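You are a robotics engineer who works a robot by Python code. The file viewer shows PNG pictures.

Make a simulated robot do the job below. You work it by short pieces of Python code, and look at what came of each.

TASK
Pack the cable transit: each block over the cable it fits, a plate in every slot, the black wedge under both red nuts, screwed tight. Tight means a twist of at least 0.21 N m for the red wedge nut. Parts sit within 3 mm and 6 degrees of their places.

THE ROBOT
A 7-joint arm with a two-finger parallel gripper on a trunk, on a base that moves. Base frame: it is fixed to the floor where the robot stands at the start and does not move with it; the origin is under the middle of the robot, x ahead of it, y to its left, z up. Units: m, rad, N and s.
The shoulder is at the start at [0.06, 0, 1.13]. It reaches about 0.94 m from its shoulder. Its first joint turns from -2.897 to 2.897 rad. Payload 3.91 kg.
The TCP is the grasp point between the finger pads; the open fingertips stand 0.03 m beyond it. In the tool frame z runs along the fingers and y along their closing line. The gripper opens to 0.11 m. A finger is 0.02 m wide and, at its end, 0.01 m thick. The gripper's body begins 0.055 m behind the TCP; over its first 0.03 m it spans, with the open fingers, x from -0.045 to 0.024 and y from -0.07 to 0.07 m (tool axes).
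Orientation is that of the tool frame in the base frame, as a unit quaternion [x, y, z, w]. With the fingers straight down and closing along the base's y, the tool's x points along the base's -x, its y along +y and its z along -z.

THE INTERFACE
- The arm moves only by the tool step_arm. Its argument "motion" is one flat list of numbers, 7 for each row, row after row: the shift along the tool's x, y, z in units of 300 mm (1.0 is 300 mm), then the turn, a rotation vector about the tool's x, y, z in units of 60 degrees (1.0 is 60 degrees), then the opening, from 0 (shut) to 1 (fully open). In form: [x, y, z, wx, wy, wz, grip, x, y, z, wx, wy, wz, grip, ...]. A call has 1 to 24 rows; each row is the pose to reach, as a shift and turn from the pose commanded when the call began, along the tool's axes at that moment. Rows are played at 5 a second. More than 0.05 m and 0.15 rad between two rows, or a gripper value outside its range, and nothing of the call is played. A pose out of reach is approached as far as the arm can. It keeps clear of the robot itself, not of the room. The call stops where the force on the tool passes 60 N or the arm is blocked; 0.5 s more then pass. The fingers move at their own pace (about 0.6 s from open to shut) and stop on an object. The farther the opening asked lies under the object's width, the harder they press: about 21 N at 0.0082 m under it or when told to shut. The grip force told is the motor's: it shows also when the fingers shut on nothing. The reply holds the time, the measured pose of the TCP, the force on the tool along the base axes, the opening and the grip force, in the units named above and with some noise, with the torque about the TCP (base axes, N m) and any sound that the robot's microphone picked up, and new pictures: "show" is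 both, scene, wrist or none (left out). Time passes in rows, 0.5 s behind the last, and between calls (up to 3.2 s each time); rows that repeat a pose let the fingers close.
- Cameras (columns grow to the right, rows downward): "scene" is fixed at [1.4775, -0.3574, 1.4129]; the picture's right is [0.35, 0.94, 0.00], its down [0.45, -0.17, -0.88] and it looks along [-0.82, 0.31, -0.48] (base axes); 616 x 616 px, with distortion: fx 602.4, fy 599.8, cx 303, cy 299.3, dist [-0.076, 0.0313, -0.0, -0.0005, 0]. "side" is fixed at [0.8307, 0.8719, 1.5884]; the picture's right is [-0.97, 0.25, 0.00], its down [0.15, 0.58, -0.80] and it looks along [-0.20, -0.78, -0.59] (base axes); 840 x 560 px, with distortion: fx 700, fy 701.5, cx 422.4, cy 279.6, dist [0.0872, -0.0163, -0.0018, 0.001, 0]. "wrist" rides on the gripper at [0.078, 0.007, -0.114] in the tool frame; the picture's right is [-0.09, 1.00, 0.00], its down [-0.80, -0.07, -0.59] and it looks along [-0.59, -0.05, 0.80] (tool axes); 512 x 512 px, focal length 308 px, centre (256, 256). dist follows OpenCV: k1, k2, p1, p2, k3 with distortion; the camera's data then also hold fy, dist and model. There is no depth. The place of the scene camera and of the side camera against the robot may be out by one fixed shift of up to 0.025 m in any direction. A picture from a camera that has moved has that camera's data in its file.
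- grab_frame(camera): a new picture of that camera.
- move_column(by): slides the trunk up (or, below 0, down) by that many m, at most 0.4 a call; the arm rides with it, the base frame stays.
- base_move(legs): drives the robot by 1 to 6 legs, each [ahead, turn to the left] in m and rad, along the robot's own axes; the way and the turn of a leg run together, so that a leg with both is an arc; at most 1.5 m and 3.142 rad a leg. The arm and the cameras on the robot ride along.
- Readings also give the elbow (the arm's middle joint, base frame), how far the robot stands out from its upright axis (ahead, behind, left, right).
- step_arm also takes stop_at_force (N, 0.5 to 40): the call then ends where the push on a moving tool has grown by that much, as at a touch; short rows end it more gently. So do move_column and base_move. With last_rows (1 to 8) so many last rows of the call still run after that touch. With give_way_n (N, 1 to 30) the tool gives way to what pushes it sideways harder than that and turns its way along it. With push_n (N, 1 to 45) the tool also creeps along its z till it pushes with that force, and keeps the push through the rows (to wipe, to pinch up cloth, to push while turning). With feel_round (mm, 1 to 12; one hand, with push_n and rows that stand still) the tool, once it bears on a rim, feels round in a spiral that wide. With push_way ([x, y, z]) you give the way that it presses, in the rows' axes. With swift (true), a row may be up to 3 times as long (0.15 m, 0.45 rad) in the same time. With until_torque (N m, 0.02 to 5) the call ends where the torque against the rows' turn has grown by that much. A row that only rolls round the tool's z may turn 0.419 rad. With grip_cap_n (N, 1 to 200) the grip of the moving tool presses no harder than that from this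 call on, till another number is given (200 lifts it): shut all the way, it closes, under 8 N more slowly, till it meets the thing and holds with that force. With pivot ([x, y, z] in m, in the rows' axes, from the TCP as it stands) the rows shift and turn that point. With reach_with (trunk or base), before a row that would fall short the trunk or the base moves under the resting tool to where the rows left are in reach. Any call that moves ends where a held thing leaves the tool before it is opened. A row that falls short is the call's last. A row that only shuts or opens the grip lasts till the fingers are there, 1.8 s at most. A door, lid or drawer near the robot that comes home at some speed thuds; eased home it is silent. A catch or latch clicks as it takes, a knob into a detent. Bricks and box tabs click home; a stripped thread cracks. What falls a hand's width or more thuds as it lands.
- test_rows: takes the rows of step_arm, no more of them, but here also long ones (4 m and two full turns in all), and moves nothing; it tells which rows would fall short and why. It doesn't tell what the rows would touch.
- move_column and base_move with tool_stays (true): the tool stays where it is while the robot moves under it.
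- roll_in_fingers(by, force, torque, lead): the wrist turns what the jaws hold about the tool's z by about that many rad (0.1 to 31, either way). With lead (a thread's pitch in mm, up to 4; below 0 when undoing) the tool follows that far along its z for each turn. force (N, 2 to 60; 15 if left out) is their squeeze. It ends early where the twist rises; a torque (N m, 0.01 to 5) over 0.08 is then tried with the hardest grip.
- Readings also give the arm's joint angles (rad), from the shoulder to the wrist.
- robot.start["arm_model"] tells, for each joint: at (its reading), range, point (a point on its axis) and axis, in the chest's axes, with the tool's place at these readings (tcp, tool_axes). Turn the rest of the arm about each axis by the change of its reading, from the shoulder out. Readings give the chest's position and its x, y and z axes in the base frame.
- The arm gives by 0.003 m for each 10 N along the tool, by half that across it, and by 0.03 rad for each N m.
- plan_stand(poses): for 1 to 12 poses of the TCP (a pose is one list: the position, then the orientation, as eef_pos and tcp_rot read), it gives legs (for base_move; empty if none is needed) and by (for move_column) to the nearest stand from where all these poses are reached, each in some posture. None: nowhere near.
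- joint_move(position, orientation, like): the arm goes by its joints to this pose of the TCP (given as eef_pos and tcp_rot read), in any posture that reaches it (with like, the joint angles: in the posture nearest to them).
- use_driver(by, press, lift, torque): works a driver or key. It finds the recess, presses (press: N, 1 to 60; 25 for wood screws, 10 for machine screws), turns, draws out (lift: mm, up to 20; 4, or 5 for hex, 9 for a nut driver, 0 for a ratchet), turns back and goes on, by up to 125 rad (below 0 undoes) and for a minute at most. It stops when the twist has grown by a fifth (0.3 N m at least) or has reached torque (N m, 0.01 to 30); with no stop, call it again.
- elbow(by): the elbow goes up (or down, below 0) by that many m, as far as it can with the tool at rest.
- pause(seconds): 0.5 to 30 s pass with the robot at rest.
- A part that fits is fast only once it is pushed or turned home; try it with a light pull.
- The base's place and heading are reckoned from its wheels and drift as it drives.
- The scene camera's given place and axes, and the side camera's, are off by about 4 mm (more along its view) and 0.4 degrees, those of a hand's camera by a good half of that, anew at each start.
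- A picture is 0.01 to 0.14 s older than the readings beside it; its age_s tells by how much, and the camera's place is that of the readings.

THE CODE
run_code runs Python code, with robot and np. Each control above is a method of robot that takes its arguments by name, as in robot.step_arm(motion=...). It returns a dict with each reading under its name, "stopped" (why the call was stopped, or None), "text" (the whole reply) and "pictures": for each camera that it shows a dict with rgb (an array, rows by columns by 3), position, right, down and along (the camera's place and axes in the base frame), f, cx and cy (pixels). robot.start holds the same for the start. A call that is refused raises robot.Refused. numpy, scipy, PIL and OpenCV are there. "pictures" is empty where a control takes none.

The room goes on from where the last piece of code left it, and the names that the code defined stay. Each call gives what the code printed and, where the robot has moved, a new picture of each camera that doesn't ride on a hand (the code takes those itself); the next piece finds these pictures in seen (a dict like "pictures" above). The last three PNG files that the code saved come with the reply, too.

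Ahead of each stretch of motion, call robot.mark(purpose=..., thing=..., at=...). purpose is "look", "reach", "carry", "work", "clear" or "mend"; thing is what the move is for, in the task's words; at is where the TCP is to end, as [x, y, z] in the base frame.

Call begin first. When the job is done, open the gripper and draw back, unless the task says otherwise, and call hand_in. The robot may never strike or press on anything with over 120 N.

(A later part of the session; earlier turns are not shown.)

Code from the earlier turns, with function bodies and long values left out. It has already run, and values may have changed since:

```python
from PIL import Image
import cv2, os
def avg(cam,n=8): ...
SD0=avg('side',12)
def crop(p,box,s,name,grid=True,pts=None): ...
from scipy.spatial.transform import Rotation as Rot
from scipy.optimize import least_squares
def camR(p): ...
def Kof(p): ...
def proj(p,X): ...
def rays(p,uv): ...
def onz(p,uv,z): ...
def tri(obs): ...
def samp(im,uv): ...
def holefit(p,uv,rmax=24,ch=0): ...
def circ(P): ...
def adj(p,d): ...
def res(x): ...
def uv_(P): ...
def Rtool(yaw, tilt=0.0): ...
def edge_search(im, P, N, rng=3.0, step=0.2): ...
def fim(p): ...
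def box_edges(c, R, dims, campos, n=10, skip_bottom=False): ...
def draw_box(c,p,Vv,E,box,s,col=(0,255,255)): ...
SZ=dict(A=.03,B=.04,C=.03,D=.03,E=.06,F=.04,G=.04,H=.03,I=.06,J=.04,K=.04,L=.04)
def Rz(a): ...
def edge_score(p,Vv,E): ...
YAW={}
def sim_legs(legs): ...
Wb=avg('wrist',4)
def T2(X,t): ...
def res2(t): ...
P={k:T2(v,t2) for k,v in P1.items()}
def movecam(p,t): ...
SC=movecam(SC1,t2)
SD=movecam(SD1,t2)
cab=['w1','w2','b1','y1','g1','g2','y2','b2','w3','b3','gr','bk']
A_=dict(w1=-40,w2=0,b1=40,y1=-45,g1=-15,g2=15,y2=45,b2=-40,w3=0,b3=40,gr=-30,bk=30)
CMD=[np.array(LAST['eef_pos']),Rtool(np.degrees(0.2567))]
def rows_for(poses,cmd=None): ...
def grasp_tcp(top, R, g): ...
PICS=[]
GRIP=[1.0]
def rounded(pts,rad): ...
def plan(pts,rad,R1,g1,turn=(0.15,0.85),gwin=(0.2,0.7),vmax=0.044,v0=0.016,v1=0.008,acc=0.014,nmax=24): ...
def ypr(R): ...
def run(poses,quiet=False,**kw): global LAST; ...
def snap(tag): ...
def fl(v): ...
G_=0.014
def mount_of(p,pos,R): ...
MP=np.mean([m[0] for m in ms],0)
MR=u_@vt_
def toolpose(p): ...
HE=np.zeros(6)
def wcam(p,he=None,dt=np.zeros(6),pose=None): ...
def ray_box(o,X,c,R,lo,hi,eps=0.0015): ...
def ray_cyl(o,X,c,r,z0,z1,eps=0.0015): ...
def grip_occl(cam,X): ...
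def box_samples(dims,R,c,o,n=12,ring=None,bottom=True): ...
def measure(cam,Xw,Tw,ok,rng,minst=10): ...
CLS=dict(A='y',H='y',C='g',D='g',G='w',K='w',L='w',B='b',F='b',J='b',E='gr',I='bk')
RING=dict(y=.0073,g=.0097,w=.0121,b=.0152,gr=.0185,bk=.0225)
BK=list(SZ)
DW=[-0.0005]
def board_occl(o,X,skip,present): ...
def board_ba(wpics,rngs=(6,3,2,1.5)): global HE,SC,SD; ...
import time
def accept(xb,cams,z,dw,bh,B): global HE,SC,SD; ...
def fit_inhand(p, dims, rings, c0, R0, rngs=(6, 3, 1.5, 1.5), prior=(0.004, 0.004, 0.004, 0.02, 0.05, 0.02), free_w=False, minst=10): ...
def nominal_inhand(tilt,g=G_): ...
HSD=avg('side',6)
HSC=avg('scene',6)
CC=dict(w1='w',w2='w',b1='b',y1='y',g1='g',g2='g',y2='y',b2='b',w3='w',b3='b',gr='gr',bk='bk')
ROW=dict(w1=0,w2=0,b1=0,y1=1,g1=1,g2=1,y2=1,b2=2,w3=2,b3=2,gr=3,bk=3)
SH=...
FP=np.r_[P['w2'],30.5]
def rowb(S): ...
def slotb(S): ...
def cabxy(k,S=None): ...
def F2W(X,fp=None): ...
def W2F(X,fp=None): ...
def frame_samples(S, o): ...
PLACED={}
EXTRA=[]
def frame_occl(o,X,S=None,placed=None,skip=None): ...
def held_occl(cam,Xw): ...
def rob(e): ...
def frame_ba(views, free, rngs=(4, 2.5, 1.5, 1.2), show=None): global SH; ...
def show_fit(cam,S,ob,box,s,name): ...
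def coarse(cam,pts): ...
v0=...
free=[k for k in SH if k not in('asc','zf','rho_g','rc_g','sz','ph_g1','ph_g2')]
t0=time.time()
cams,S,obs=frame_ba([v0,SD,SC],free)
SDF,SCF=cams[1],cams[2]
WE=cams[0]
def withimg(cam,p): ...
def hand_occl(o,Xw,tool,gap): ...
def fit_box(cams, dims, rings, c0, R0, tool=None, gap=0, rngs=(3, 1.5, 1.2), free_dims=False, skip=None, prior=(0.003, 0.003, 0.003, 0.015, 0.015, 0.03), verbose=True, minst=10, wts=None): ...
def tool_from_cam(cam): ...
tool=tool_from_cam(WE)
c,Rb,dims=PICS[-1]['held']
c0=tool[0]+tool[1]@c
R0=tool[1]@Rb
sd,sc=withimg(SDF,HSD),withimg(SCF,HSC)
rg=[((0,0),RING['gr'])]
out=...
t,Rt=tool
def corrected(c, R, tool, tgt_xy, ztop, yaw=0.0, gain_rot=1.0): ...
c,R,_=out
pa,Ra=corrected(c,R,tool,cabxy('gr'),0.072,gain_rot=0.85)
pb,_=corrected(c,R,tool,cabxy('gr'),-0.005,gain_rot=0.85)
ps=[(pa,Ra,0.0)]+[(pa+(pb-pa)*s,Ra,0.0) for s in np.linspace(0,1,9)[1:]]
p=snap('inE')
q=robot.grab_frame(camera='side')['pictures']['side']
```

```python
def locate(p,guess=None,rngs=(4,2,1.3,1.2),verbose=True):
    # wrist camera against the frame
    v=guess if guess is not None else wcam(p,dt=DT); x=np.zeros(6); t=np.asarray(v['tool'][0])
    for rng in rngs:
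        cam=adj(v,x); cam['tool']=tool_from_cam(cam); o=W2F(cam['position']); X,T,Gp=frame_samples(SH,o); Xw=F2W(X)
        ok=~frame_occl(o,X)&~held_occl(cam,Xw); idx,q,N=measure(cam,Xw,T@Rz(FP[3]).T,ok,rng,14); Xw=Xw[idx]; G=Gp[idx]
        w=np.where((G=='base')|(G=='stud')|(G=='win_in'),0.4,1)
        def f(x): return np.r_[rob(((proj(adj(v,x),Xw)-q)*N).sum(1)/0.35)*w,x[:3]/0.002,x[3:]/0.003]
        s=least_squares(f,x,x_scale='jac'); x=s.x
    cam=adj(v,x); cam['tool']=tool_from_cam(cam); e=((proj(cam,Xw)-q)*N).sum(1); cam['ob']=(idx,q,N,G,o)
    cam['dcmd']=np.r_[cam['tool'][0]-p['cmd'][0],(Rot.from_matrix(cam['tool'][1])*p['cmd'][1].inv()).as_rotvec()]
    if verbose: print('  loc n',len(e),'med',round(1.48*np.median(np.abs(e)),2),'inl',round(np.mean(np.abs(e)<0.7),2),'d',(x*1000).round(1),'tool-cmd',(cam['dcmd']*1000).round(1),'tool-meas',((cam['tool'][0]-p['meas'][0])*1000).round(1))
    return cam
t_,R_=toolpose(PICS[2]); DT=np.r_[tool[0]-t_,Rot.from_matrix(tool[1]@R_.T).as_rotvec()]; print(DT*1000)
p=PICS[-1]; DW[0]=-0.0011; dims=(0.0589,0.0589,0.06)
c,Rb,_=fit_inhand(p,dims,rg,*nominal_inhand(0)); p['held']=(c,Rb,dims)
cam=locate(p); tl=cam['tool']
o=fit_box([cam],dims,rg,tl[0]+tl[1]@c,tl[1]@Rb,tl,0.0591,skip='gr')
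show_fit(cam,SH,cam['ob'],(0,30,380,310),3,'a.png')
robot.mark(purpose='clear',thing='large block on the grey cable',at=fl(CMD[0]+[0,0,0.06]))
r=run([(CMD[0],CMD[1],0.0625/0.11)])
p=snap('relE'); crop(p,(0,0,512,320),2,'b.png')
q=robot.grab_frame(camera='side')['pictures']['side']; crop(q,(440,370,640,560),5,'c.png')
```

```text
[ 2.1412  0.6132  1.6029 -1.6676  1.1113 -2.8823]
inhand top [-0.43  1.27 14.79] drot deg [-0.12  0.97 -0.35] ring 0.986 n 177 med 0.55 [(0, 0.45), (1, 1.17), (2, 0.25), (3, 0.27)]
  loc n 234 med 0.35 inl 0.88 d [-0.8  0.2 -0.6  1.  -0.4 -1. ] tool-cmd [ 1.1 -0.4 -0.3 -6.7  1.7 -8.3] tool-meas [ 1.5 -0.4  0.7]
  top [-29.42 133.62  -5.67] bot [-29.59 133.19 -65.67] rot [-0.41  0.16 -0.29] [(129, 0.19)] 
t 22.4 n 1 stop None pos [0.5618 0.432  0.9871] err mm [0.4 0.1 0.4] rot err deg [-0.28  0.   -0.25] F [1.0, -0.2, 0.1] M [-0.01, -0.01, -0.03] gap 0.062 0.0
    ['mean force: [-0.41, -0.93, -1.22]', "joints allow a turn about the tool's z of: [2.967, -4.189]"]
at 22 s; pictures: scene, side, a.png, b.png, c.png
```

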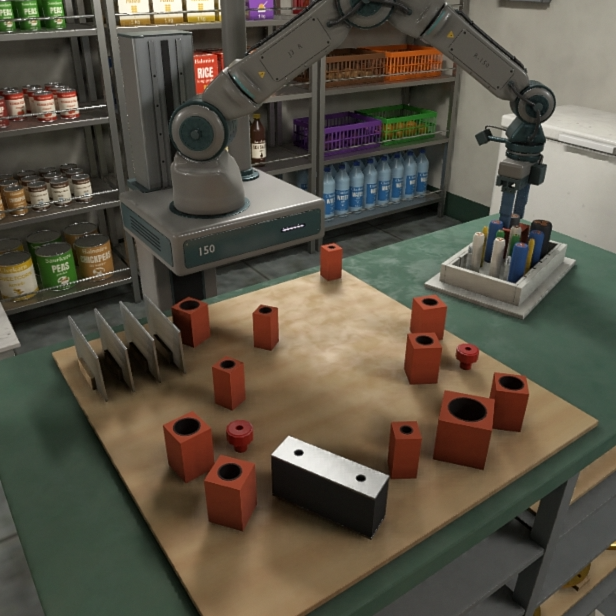

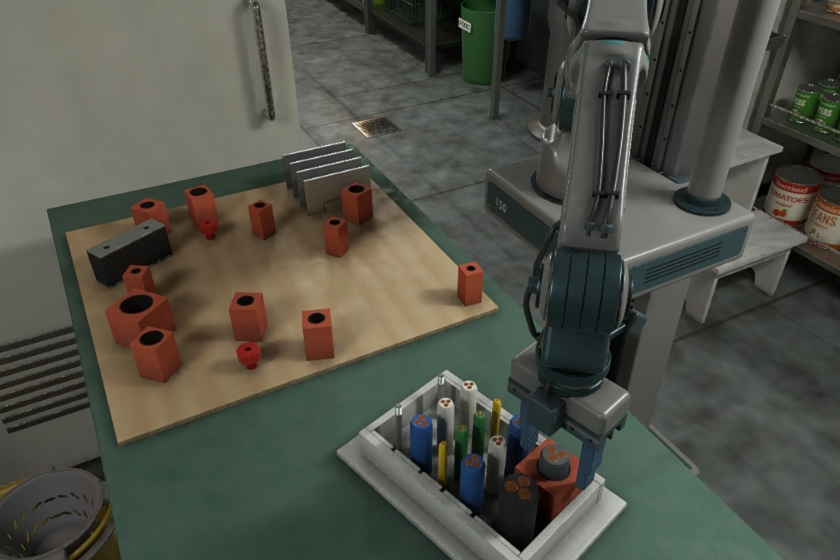

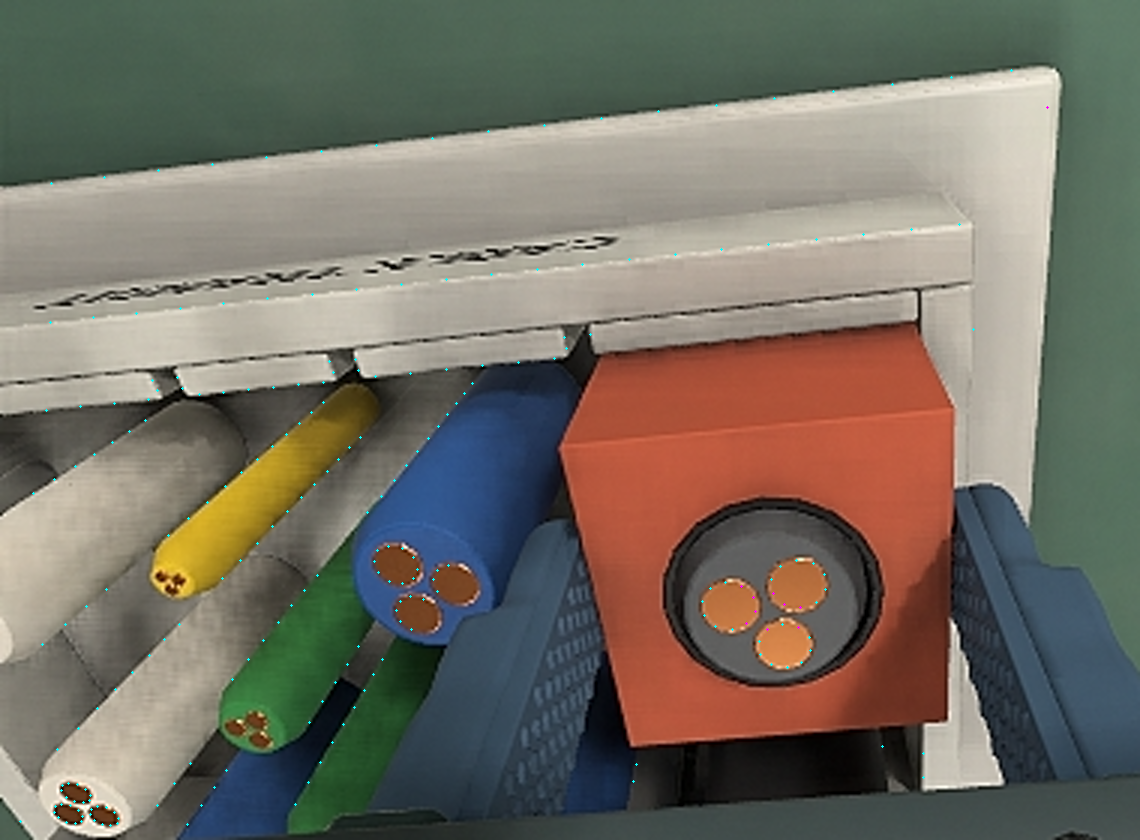

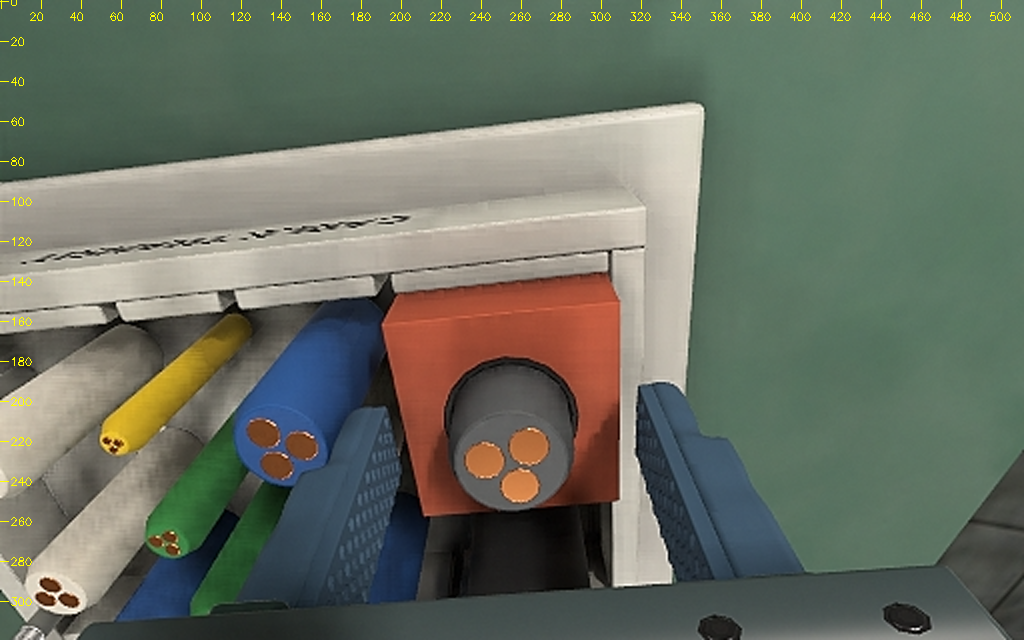

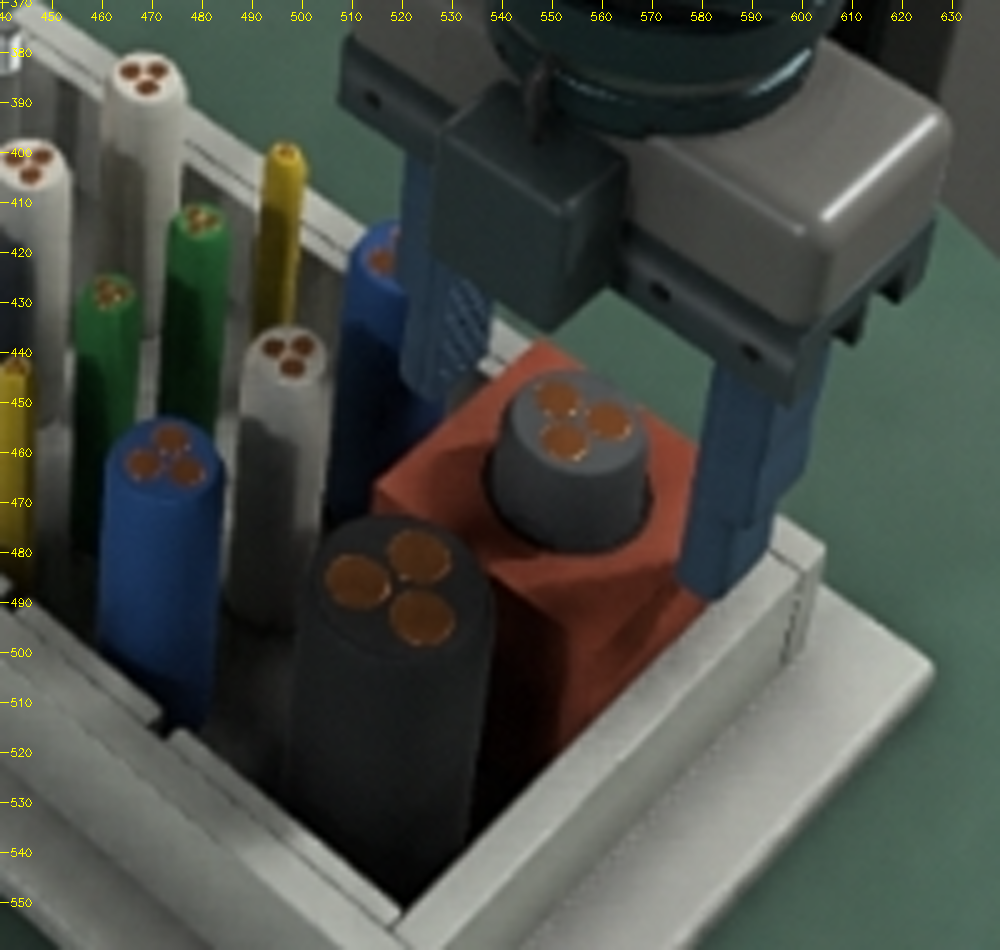

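```python
def seated(k,cams,tool=None,gap=0,z=-0.025,verbose=True):
    b=PLACED[k]; w=SZ[b]+DW[0]
    return fit_box(cams,(w,w,0.06),[((0,0),RING[CLS[b]])],F2W(np.r_[cabxy(k),z]),Rz(FP[3]),tool,gap,skip=k,prior=(.002,.002,.004,.005,.005,.03),verbose=verbose)
PLACED['gr']='E'
cam=locate(PICS[-1]); o=seated('gr',[cam,withimg(SDF,q)],cam['tool'],0.062)
def reach(k,yaw,tilt,thing,stop_above=0.05,up=0.075,extra=0.024):
    R=Rtool(yaw,tilt); gp=grasp_tcp(P[k],R,G_); pre=gp+[0,0,stop_above]; p0=CMD[0].copy(); zc=max(p0[2]+up,pre[2]+0.03)
    robot.mark(purpose='reach',thing=thing,at=fl(gp))
    pts=[np.r_[p0[:2],zc],np.r_[pre[:2],zc],pre]
    L=np.linalg.norm(pre[:2]-p0[:2])+2*zc-p0[2]-pre[2]
    ps=plan(pts,[(zc-p0[2]-0.035,0.07),(0.07,0.045)],R,(SZ[k]+extra)/0.11,turn=(0.05/L,1-0.03/L),gwin=(0.06/L,1),vmax=0.048,v0=0.018,v1=0.012,acc=0.016)
    return run(ps)
r=reach('I',YAW['I']+90,20,'large block for the black cable'); print(r['joint angles'],r['chest position'])
p=snap('preI'); p['present']=[k for k in BK if k!='E']
cam=wcam(p); c=cv2.resize(p['rgb'][:320],None,fx=2,fy=2,interpolation=cv2.INTER_CUBIC).copy()
for kk in 'IJHK': draw_box(c,cam,*box_edges(P[kk],Rz(YAW[kk]),(SZ[kk]-.001,SZ[kk]-.001,0.06),cam['position']),np.array([0,0]),2)
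Image.fromarray(c).save('a.png')
```

```text
loc n 262 med 0.36 inl 0.86 d [ 0.7  0.  -0.   1.5 -0.4 -0.7] tool-cmd [ 1.1  0.2  1.  -5.   1.8 -7.9] tool-meas [0.7 0.2 0.6]
  top [-30.16 133.24 -22.41] bot [-30.33 133.26 -82.41] rot [ 0.03  0.16 -0.27] [(114, 0.2), (40, 0.28)] 
t 26.4 n 17 stop None pos [1.0137 0.0137 1.0156] err mm [-0.4 -1.2 -0.5] rot err deg [ 0.01 -0.05 -0.09] F [0.6, -1.1, 0.1] M [0.02, -0.01, -0.04] gap 0.0839 0.0
    ["joints allow a turn about the tool's z of: [4.189, -2.443]"]
[0.232, 1.014, 0.194, 0.937, 0.103, 0.953, -0.838] [0.235, -0.1318, 1.129]
at 26 s; pictures: scene, side, a.png
```

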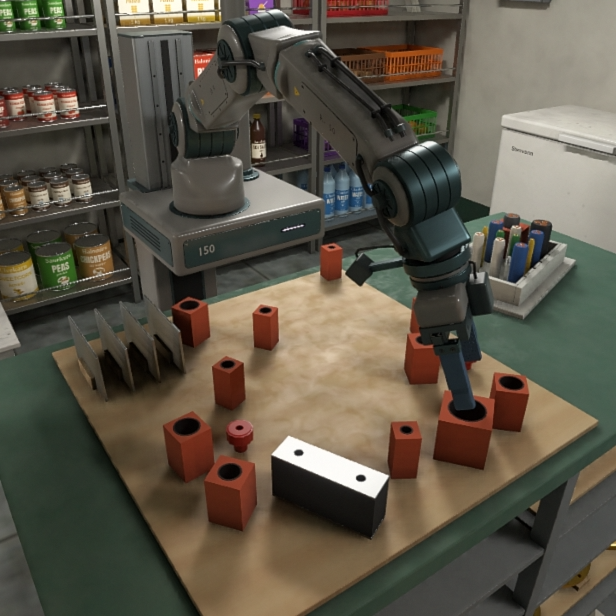

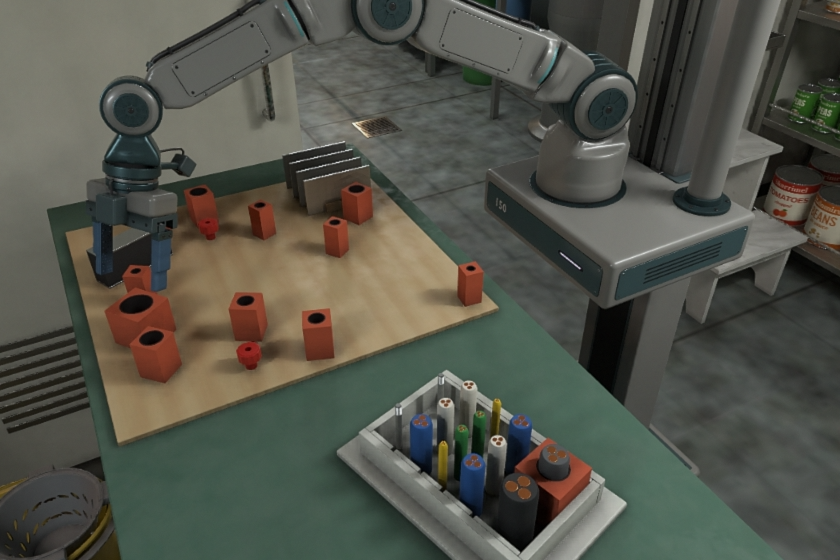

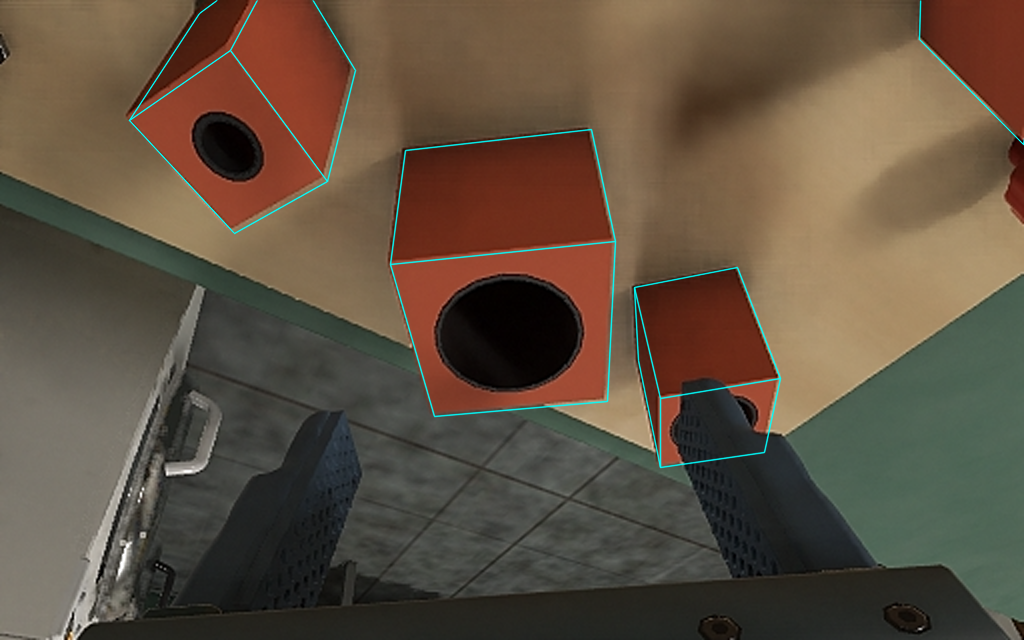

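```python
# floor level from the cables' feet
for cam,ks in((WE,['y1','g2','w1','gr']),(SDF,['w3','gr','g2'])):
    o=W2F(cam['position'])
    for k in ks:
        xy=cabxy(k); a0=np.arctan2(*(o[:2]-xy)[::-1]); t=a0+np.linspace(-.7,.7,9); r_=SH['r_'+CC[k]]/1000; zs=np.arange(-0.090,-0.076,0.00025); sc_=[]
        for z in zs:
            X=np.c_[xy[0]+r_*np.cos(t),xy[1]+r_*np.sin(t),0*t+z]; qa=proj(cam,F2W(X+[0,0,0.001])); qb=proj(cam,F2W(X-[0,0,0.001]))
            sc_.append(np.linalg.norm(np.stack([samp(fim(cam)[...,c],qa)-samp(fim(cam)[...,c],qb) for c in range(3)],1),axis=1).mean())
        print(k,round(zs[np.argmax(sc_)]*1000,2),round(max(sc_)))
PICS[0]['present']=list(BK); PICS[1]['present']=[k for k in BK if k!='E']
xb,cams,z,dw,bh,B=board_ba([Wb,PICS[0],PICS[-1]],rngs=(3,2,1.5))
for bi,k in enumerate(BK): print(k,((B[bi,:2]-P[k][:2])*1000).round(1),round(B[bi,2]-YAW[k],2))
```

```text
y1 -81.75 26
g2 -81.75 52
w1 -81.25 30
gr -81.0 20
w3 -82.5 35
gr -82.0 40
g2 -82.5 18
rms px [(1093, np.float64(0.16)), (1024, np.float64(0.18)), (548, np.float64(0.16)), (187, np.float64(0.21)), (246, np.float64(0.2))]
HE [ 0.1736  0.8872  0.1207 -0.8698  3.1022  6.245 ] 
SC [ 0.5245 -1.4596 -0.3082 -0.1889  0.1613 -1.1347] SD [ 2.0419 -0.7928  0.1121  0.255   0.0508 -1.3258] 
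pose [[-0.0603 -0.1711  0.4527 -0.0956 -0.8935 -0.7597]
 [ 0.0738  0.1521 -0.4682 -0.0336  0.8133 -0.3635]
 [-0.0173  0.0225  0.016  -0.1826  0.4964  0.3371]] z 0.9515988554748803 dw -0.0012022866379077766 bh 0.05965997318724763
sd HE [0.8675 1.1741 2.143  1.2008 1.2324 1.5734]
A [ 0.9 -0.5] -0.05
B [ 0.5 -0.6] -0.09
C [ 0.7 -0.7] -0.06
D [ 0.6 -0.8] -0.08
E [ 0.4 -0.8] -0.08
F [ 0.5 -0.9] -0.07
G [ 0.5 -1. ] -0.07
H [ 0.8 -1. ] 0.11
I [ 0.9 -1.1] -0.03
J [ 1.1 -1.1] -0.22
K [ 0.9 -0.9] -0.06
L [ 1.  -0.8] -0.05
at 26 s; pictures: none, as the robot has not moved
```

```python
accept(xb,cams,z,dw,bh,B); DW[0]=-0.0011
DT[:]=0
cam=locate(PICS[2],guess=dict(WE,tool=tool_from_cam(WE))); OFF=cam['dcmd'][:3].copy()
t_,R_=toolpose(PICS[2]); DT=np.r_[cam['tool'][0]-t_,Rot.from_matrix(cam['tool'][1]@R_.T).as_rotvec()]; print(DT*1000)
HOLD={}
def grab(k,g=G_):
    yw,tl,_=ypr(CMD[1]); yaw=YAW[k]+90*round((yw-YAW[k])/90); tl=round(tl); R=Rtool(yaw,tl); gp=grasp_tcp(P[k],R,g)
    ps=plan([np.r_[gp[:2],gp[2]+0.025],gp],[(0.02,0.015)],R,GRIP[0],turn=(0,0.5),v0=0.014,v1=0.006)
    r=run(ps+[(gp,R,0.0)]); HOLD.update(k=k,tilt=tl,g=g); p=snap('grip'+k)
    w=SZ[k]+DW[0]; dims=(w,w,0.06); c,Rb,_=fit_inhand(p,dims,[((0,0),RING[CLS[k]])],*nominal_inhand(tl,g),rngs=(4,2,1.5)); HOLD.update(c=c,Rb=Rb,dims=dims)
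    assert abs(r['finger_gap']-w)<0.002
    return r
def carry(cb,thing,hover=0.012):
    k=HOLD['k']; R=Rtool(FP[3]+0.3,HOLD['tilt']); top=F2W(np.r_[cabxy(cb),hover+0.06]); hv=top-R.apply(HOLD['c'])-OFF
    robot.mark(purpose='carry',thing=thing,at=fl(hv-[0,0,hover+0.064]))
    p0=CMD[0].copy(); zc=hv[2]+0.028; L=np.linalg.norm(hv[:2]-p0[:2])+2*zc-p0[2]-hv[2]
    ps=plan([np.r_[p0[:2],zc],np.r_[hv[:2],zc],hv],[(zc-p0[2]-0.068,0.08),(0.08,0.026)],R,0.0,turn=(0.075/L,1-0.025/L),vmax=0.048,v0=0.018,v1=0.012,acc=0.016)
    HOLD['cb']=cb; return run(ps)
def align(show=True):
    global DT,OFF
    k,cb=HOLD['k'],HOLD['cb']; p=snap('hov'+k); dims=HOLD['dims']; rg=[((0,0),RING[CLS[k]])]
    c,Rb,_=fit_inhand(p,dims,rg,HOLD['c'],HOLD['Rb'],rngs=(3,1.5,1.2)); p['held']=(c,Rb,dims); p['placed']=dict(PLACED)
    cam=locate(p); tl=cam['tool']; p['loc']=cam
    sd=withimg(SDF,avg('side',3)); sc=withimg(SCF,avg('scene',3)); c0,R0=tl[0]+tl[1]@c,tl[1]@Rb
    print('  target',cabxy(cb)*1000)
    fit_box([cam],dims,rg,c0,R0,tl,p['gap']); fit_box([sd,sc],dims,rg,c0,R0,tl,p['gap'])
    c1,R1,obs=fit_box([cam,sd,sc],dims,rg,c0,R0,tl,p['gap'],wts=[1,0.8,0.6])
    HOLD.update(cw=c1,Rw=R1,tool=tl); OFF=0.5*OFF+0.5*cam['dcmd'][:3]
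    if show:
        box=np.array((0,0,512,310)); s=2; im=cv2.resize(p['rgb'][:310],None,fx=s,fy=s,interpolation=cv2.INTER_CUBIC).copy()
        X=frame_samples(SH,cam['ob'][4])[0][cam['ob'][0]]
        for a,b in zip(proj(cam,F2W(X)),cam['ob'][1]): cv2.circle(im,tuple(((a+.5)*s).astype(int)),1,(0,255,255) if np.linalg.norm(a-b)<1.0 else (255,0,255),-1)
        draw_box(im,cam,*box_edges(c1,R1,dims,cam['position']),box,s); Image.fromarray(im).save('a.png')
grab('I'); carry('bk','large block onto the black cable'); align()
```

```text
loc n 373 med 0.22 inl 0.97 d [-0.  0.  0.  0. -0. -0.] tool-cmd [ 0.  -0.6  0.4  0.8 -2.1 -4.6] tool-meas [0.5 1.3 0. ]
[ 1.2728  1.0928  1.8818 -1.8925  0.7074 -1.9715]
t 28.3 n 5 stop None pos [1.0141 0.0121 0.9651] err mm [-0.9 -1.7 -0.7] rot err deg [ 0.01 -0.05 -0.06] F [-1.2, -0.3, 0.4] M [-0.03, -0.04, 0.0] gap 0.059 20.7
    ["joints allow a turn about the tool's z of: [4.189, -2.443]"]
inhand top [-5.66  0.36 17.88] drot deg [ 0.2  -0.09 -0.03] ring 0.996 n 191 med 0.2 [(0, 0.2), (1, 0.12), (2, 0.12), (3, 0.18)]
t 32.4 n 18 stop None pos [0.6027 0.4559 1.0626] err mm [-1.9 -1.5  0.5] rot err deg [ 0.1  -0.19  0.32] F [0.0, 0.4, -1.2] M [-0.05, 0.04, -0.01] gap 0.059 20.9
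    ["joints allow a turn about the tool's z of: [2.967, -4.189]"]
inhand top [-5.36  0.37 17.91] drot deg [ 0.06 -0.32  0.08] ring 0.987 n 190 med 0.18 [(0, 0.15), (1, 0.09), (2, 0.12), (3, 0.56)]
  loc n 354 med 0.41 inl 0.84 d [-0.1  0.  -0.6  0.4  0.5 -0.2] tool-cmd [-0.5 -0.3  0.8  0.6 -2.9  3.1] tool-meas [1.4 1.2 0.3]
  target [ 30.     133.2618]
  top [ 29.51 133.82  72.36] bot [ 30.12 133.52  12.36] rot [-0.3  -0.58  0.34] [(191, 0.16)] 
  top [ 29.54 133.54  72.5 ] bot [ 29.84 133.41  12.5 ] rot [-0.13 -0.29  1.1 ] [(121, 0.24), (115, 0.28)] 
  top [ 29.43 133.81  72.46] bot [ 30.04 133.57  12.47] rot [-0.23 -0.58  0.43] [(190, 0.2), (121, 0.31), (116, 0.26)]
at 32 s; pictures: scene, side, a.png
```

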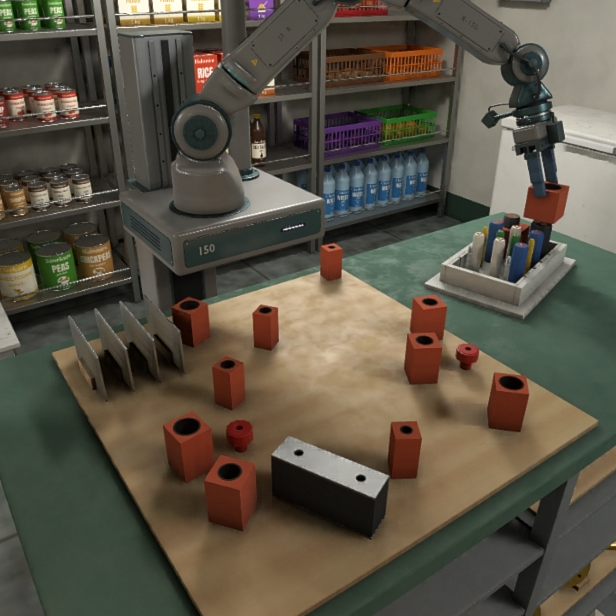

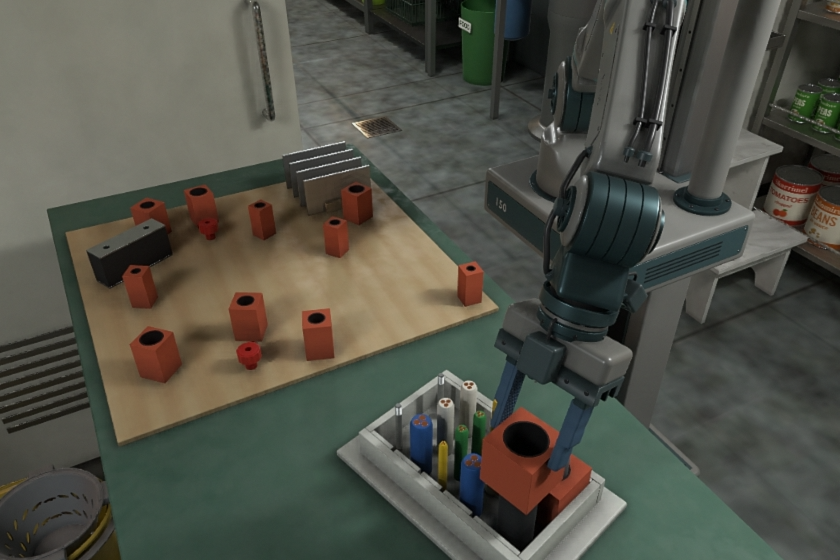

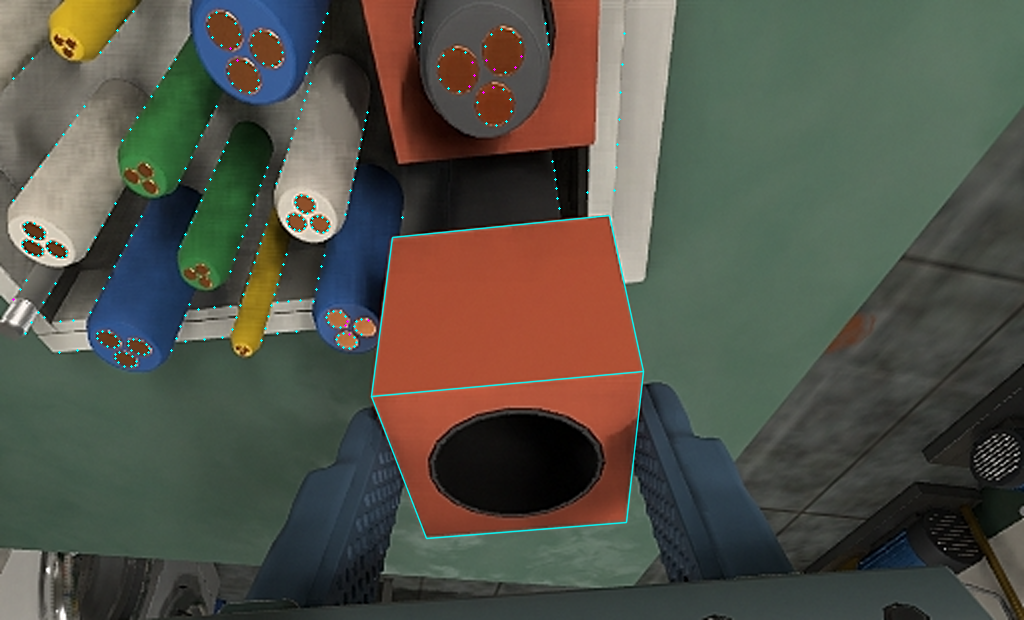

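```python
def insert(ztop=None,force=7):
    cb=HOLD['cb']; c,R,tl=HOLD['cw'],HOLD['Rw'],HOLD['tool']
    depth=np.max(W2F(c)[2]-W2F(tl[0]+np.array([[.01,0,.03],[-.01,0,.03]])@tl[1].T)[:,2])
    if ztop is None: ztop=-0.0195+depth
    z0=W2F(c)[2]; pa,Ra=corrected(c,R,tl,cabxy(cb),z0-0.004,gain_rot=0.85); pb,_=corrected(c,R,tl,cabxy(cb),ztop,gain_rot=0.85)
    print('  corr',((pa-CMD[0])*1000).round(1),'ztop',round(ztop*1000,1))
    r=run([(pa,Ra,0.0)]+[(pa+(pb-pa)*s,Ra,0.0) for s in np.linspace(0,1,8)[1:]],stop_at_force=force)
    ok=r['stopped'] is None and np.linalg.norm(r['contact_force'][:2])<4 and r['contact_force'][2]<2.5
    return ok
def release(thing):
    k,cb=HOLD['k'],HOLD['cb']
    robot.mark(purpose='clear',thing=thing,at=fl(CMD[0]+[0,0,0.06]))
    r=run([(CMD[0],CMD[1],(SZ[k]+0.0026)/0.11)]); PLACED[cb]=k
    p=snap('rel'+k); cam=locate(p); p['loc']=cam; p['placed']=dict(PLACED); sd=withimg(SDF,avg('side',2)); c,R,obs=seated(cb,[cam,sd],cam['tool'],p['gap'],z=-0.0224)
    im=cv2.resize(p['rgb'][:310],None,fx=2,fy=2,interpolation=cv2.INTER_CUBIC).copy(); w=SZ[k]+DW[0]
    Vv,E=box_edges(c,R,(w,w,.06),cam['position']); draw_box(im,cam,Vv,[e for e in E if max(e)<4],np.zeros(2),2); Image.fromarray(im).save('b.png')
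    return W2F(c)
if insert(): release('large block on the black cable')
```

```text
corr [ 0.9 -0.1 -3.9] ztop -2.8
t 35.8 n 8 stop None pos [0.6051 0.4567 0.9885] err mm [-0.4 -0.5  1.6] rot err deg [-0.13 -0.03  0.05] F [-3.3, -1.2, 1.2] M [-0.04, 0.08, 0.04] gap 0.059 21.1
    ["joints allow a turn about the tool's z of: [2.967, -4.363]"]
t 36.4 n 1 stop None pos [0.6057 0.4567 0.9867] err mm [ 0.2 -0.5 -0.2] rot err deg [0.15 0.16 0.22] F [-0.4, 2.0, 0.1] M [0.05, 0.0, 0.02] gap 0.0624 0.1
    ['mean force: [-1.94, 1.38, -0.26]', "joints allow a turn about the tool's z of: [2.967, -4.363]"]
  loc n 255 med 0.45 inl 0.76 d [-0.6 -0.5 -0.6  1.9  0.8  0.6] tool-cmd [ 0.8  0.5  1.6 -0.2  3.   1.7] tool-meas [0.5 1.  1.8]
  top [ 29.72 133.32 -22.43] bot [ 29.94 133.14 -82.43] rot [-0.17 -0.21  0.01] [(73, 0.17), (51, 0.25)]
at 36 s; pictures: scene, side, b.png
```

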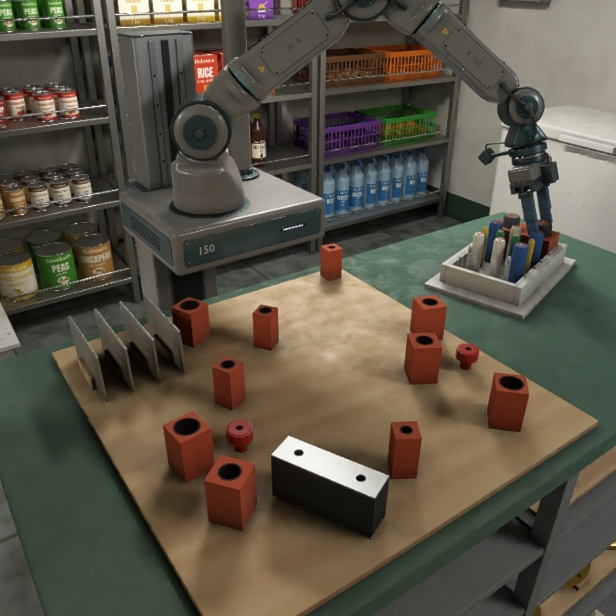

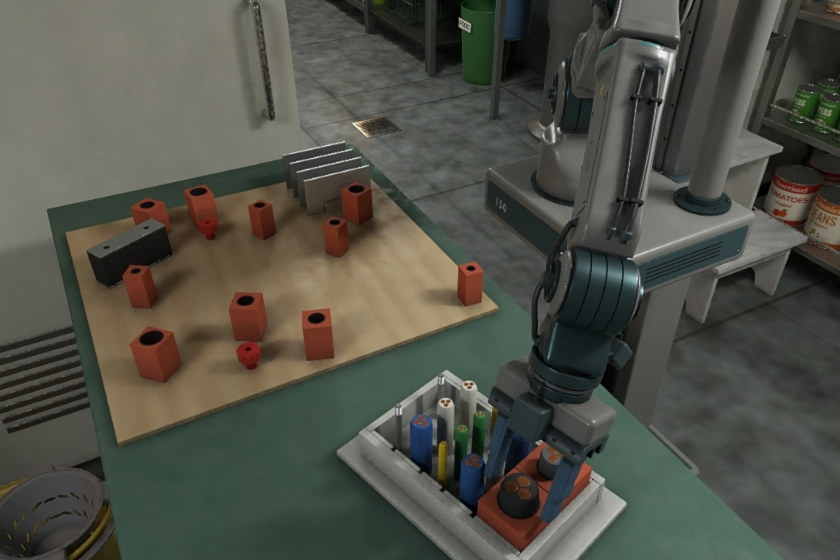

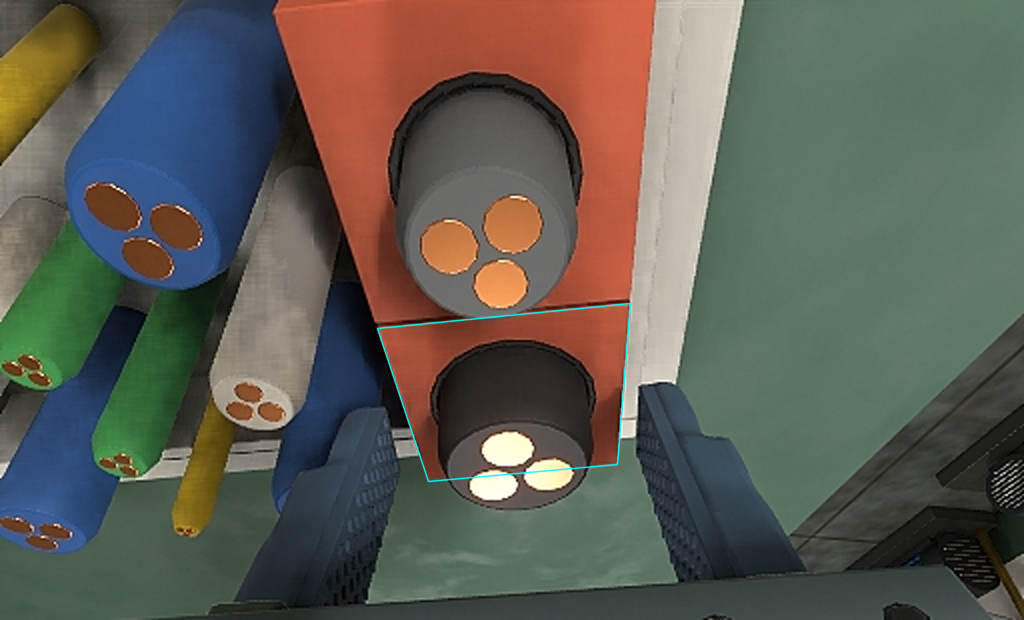

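```python
print([(i,p['tag']) for i,p in enumerate(PICS)])
vs=[]
for i,pl in((2,{}),(4,{'gr':'E'}),(7,{'gr':'E'}),(8,{'gr':'E','bk':'I'})):
    PL=dict(PLACED); PLACED.clear(); PLACED.update(pl); cam=locate(PICS[i],verbose=False); PLACED.clear(); PLACED.update(PL); cam['placed']=pl; vs.append(cam)
SH['rc_gr']=5.0
free=['gap','r_y','r_g','r_w','r_b','r_gr','r_bk','rho_w','rho_b','rho_gr','rho_bk','rc_w','rc_b','rc_gr','rc_bk','Ao','Ai','B1i','B1o','zw','ph_gr','ph_bk','ph_b2','ph_w3','ph_b3']
t0=time.time(); cams,S,obs=frame_ba(vs+[SDF,SCF],free,rngs=(2,1.3)); print(time.time()-t0)
show_fit(cams[3],S,obs[3],(0,0,400,300),3,'a.png')
```

```text
[(0, 'preE'), (1, 'gripE'), (2, 'hovE'), (3, 'inE'), (4, 'relE'), (5, 'preI'), (6, 'gripI'), (7, 'hovI'), (8, 'relI')]
382 {'base': 0.45, 'core': 0.21, 'sil': 0.15, 'slot': 0.11, 'stud': 0.73, 'wend': 0.15, 'win': 0.16, 'win_in': 0.29, 'wout': 0.17, 'wout_in': 0.09}
263 {'base': 0.49, 'core': 0.27, 'sil': 0.2, 'slot': 0.23, 'wend': 0.4, 'win': 0.15, 'wout_in': 0.3}
354 {'core': 0.29, 'sil': 0.15, 'stud': 0.44, 'wend': 0.31, 'win_in': 0.19, 'wout': 0.08}
262 {'core': 0.36, 'sil': 0.17, 'wend': 0.38, 'win_in': 0.27, 'wout': 0.06}
627 {'base': 0.23, 'core': 0.51, 'sil': 0.29, 'stud': 0.3, 'wend': 0.15, 'win': 0.12, 'win_in': 0.09, 'wout': 0.04, 'wout_in': 0.4}
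294 {'base': 0.51, 'sil': 0.31, 'stud': 0.42, 'wend': 0.15, 'win': 0.16, 'win_in': 0.13, 'wout': 0.06, 'wout_in': 0.21}
[[-0.1467 -0.0904  0.3383  0.7466  0.258   0.0188]
 [-0.432   0.043  -0.0276  0.4673 -1.417  -0.1066]
 [-0.2513  0.1756  0.0133  0.0044 -0.8152 -0.7405]
 [-0.0553  0.2569  0.0566 -0.4282  0.0076 -0.815 ]
 [ 0.1439  0.3245  0.0433 -0.0687  0.4402  0.3665]
 [ 0.3088 -0.5573 -0.2122 -0.409   0.7354 -0.5459]]
{'gap': 4.48, 'r_y': 4.98, 'r_g': 7.46, 'r_w': 9.96, 'r_b': 12.94, 'r_gr': 15.96, 'r_bk': 19.85, 'rho_w': 3.76, 'rho_b': 5.18, 'rho_gr': 6.56, 'rho_bk': 8.46, 'rc_w': 2.67, 'rc_b': 3.61, 'rc_gr': 4.73, 'rc_bk': 6.22, 'Ao': 75.94, 'Ai': 60.57, 'B1i': 163.84, 'B1o': 173.1, 'zw': -46.76, 'ph_gr': 14.22, 'ph_bk': 69.84, 'ph_b2': 91.98, 'ph_w3': 49.6, 'ph_b3': 92.15}
34.96715307235718
at 36 s; pictures: a.png
```

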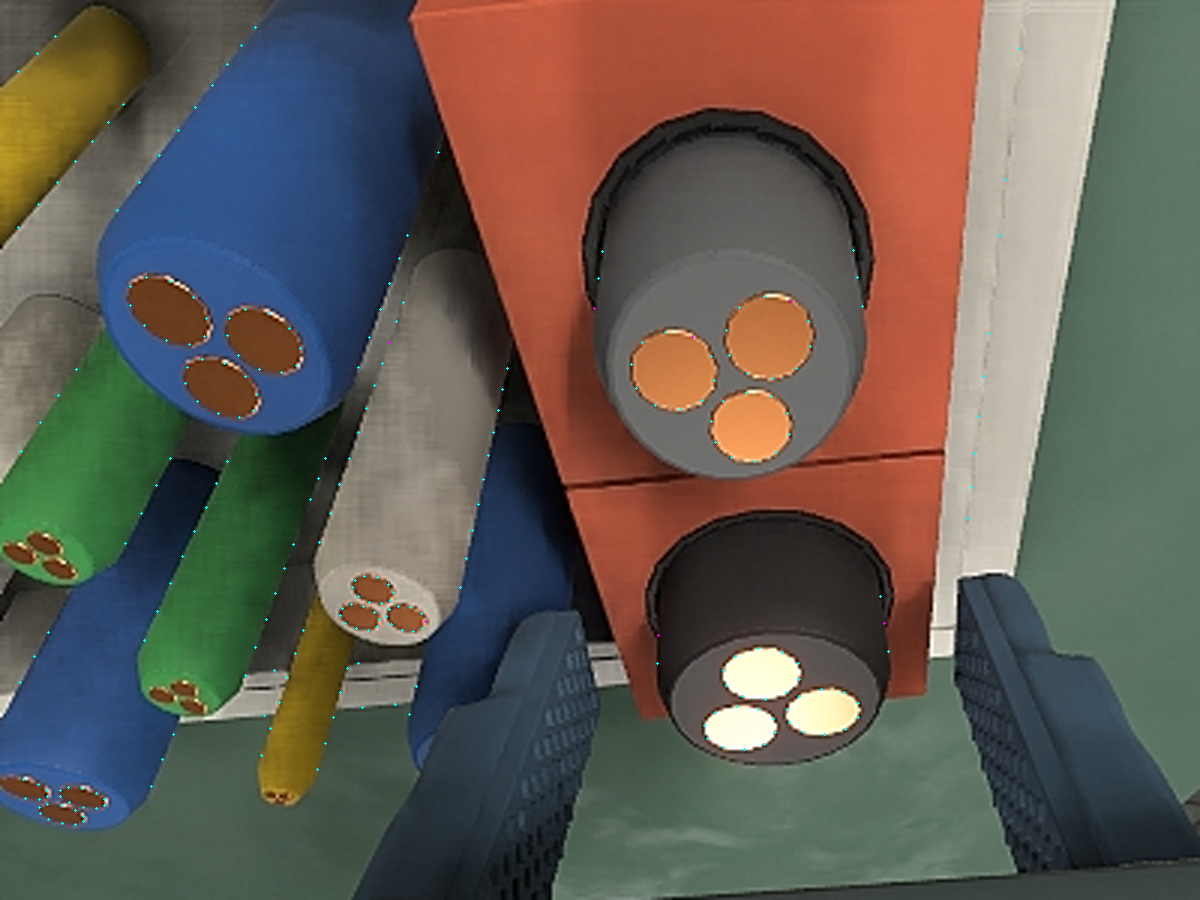

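```python
SH.update(S); SDF,SCF=cams[-2],cams[-1]
def fetch(k,yaw,tilt,thing,extra=0.02,g=G_,up=0.07):
    yaw=YAW[k]+90*round((yaw-YAW[k])/90); R=Rtool(yaw,tilt); gp=grasp_tcp(P[k],R,g); p0=CMD[0].copy(); zc=p0[2]+up
    robot.mark(purpose='reach',thing=thing,at=fl(gp))
    L=np.linalg.norm(gp[:2]-p0[:2])+2*zc-p0[2]-gp[2]
    ps=plan([np.r_[p0[:2],zc],np.r_[gp[:2],zc],gp],[(up-0.035,0.07),(0.08,zc-gp[2]-0.042)],R,(SZ[k]+extra)/0.11,turn=(0.05/L,1-0.07/L),gwin=(0.06/L,1),vmax=0.049,v0=0.018,v1=0.003,acc=0.013)
    if len(ps)<=23: r=run(ps+[(gp,R,0.0)])
    else: run(ps); r=run([(gp,R,0.0)])
    HOLD.update(k=k,tilt=tilt,g=g); p=snap('grip'+k)
    w=SZ[k]+DW[0]; dims=(w,w,0.06); c,Rb,_=fit_inhand(p,dims,[((0,0),RING[CLS[k]])],*nominal_inhand(tilt,g),rngs=(5,3,1.5)); HOLD.update(c=c,Rb=Rb,dims=dims)
    assert r['stopped'] is None and abs(r['finger_gap']-w)<0.002
    return r
fetch('J',58,20,'medium block for a blue cable'); carry('b3','medium block onto the blue cable'); align()
```

```text
t 40.9 n 18 stop None pos [0.9924 0.0921 0.9659] err mm [ 0.5 -1.2  0.1] rot err deg [ 0.07  0.1  -0.31] F [-0.4, 0.0, 0.8] M [0.01, -0.02, 0.05] gap 0.0388 21.5
    ["joints allow a turn about the tool's z of: [4.189, -2.618]"]
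inhand top [-5.28  0.39 17.59] drot deg [-0.22 -0.17 -0.55] ring 1.018 n 150 med 0.2 [(0, 0.19), (1, 0.14), (2, 0.1), (3, 0.19)]
t 44.5 n 15 stop None pos [0.6413 0.4165 1.06  ] err mm [-0.1  0.8 -1.7] rot err deg [-0.16  0.13 -0.09] F [-0.3, -0.3, -0.5] M [-0.02, -0.02, -0.02] gap 0.0388 21.3
    ["joints allow a turn about the tool's z of: [3.142, -4.189]"]
inhand top [-5.36  0.34 17.76] drot deg [-0.07  0.31  0.33] ring 1.021 n 151 med 0.22 [(0, 0.2), (1, 0.17), (2, 0.14), (3, 0.18)]
  loc n 317 med 0.25 inl 0.95 d [ 0.1 -1.3 -0.7  0.7 -0.1  1.4] tool-cmd [ 1.   0.8  1.2 -2.5  2.8 -2.6] tool-meas [ 1.2 -0.   2.9]
  target [40.     78.9696]
  top [41.67 79.3  72.49] bot [41.43 79.44 12.49] rot [0.14 0.23 0.44] [(151, 0.27)] 
  top [41.88 78.91 72.07] bot [41.61 79.17 12.07] rot [0.25 0.26 1.2 ] [(100, 0.29), (86, 0.28)] 
  top [41.85 79.28 72.33] bot [41.57 79.4  12.33] rot [0.12 0.27 0.45] [(151, 0.25), (97, 0.28), (86, 0.35)]
at 44 s; pictures: scene, side, a.png
```

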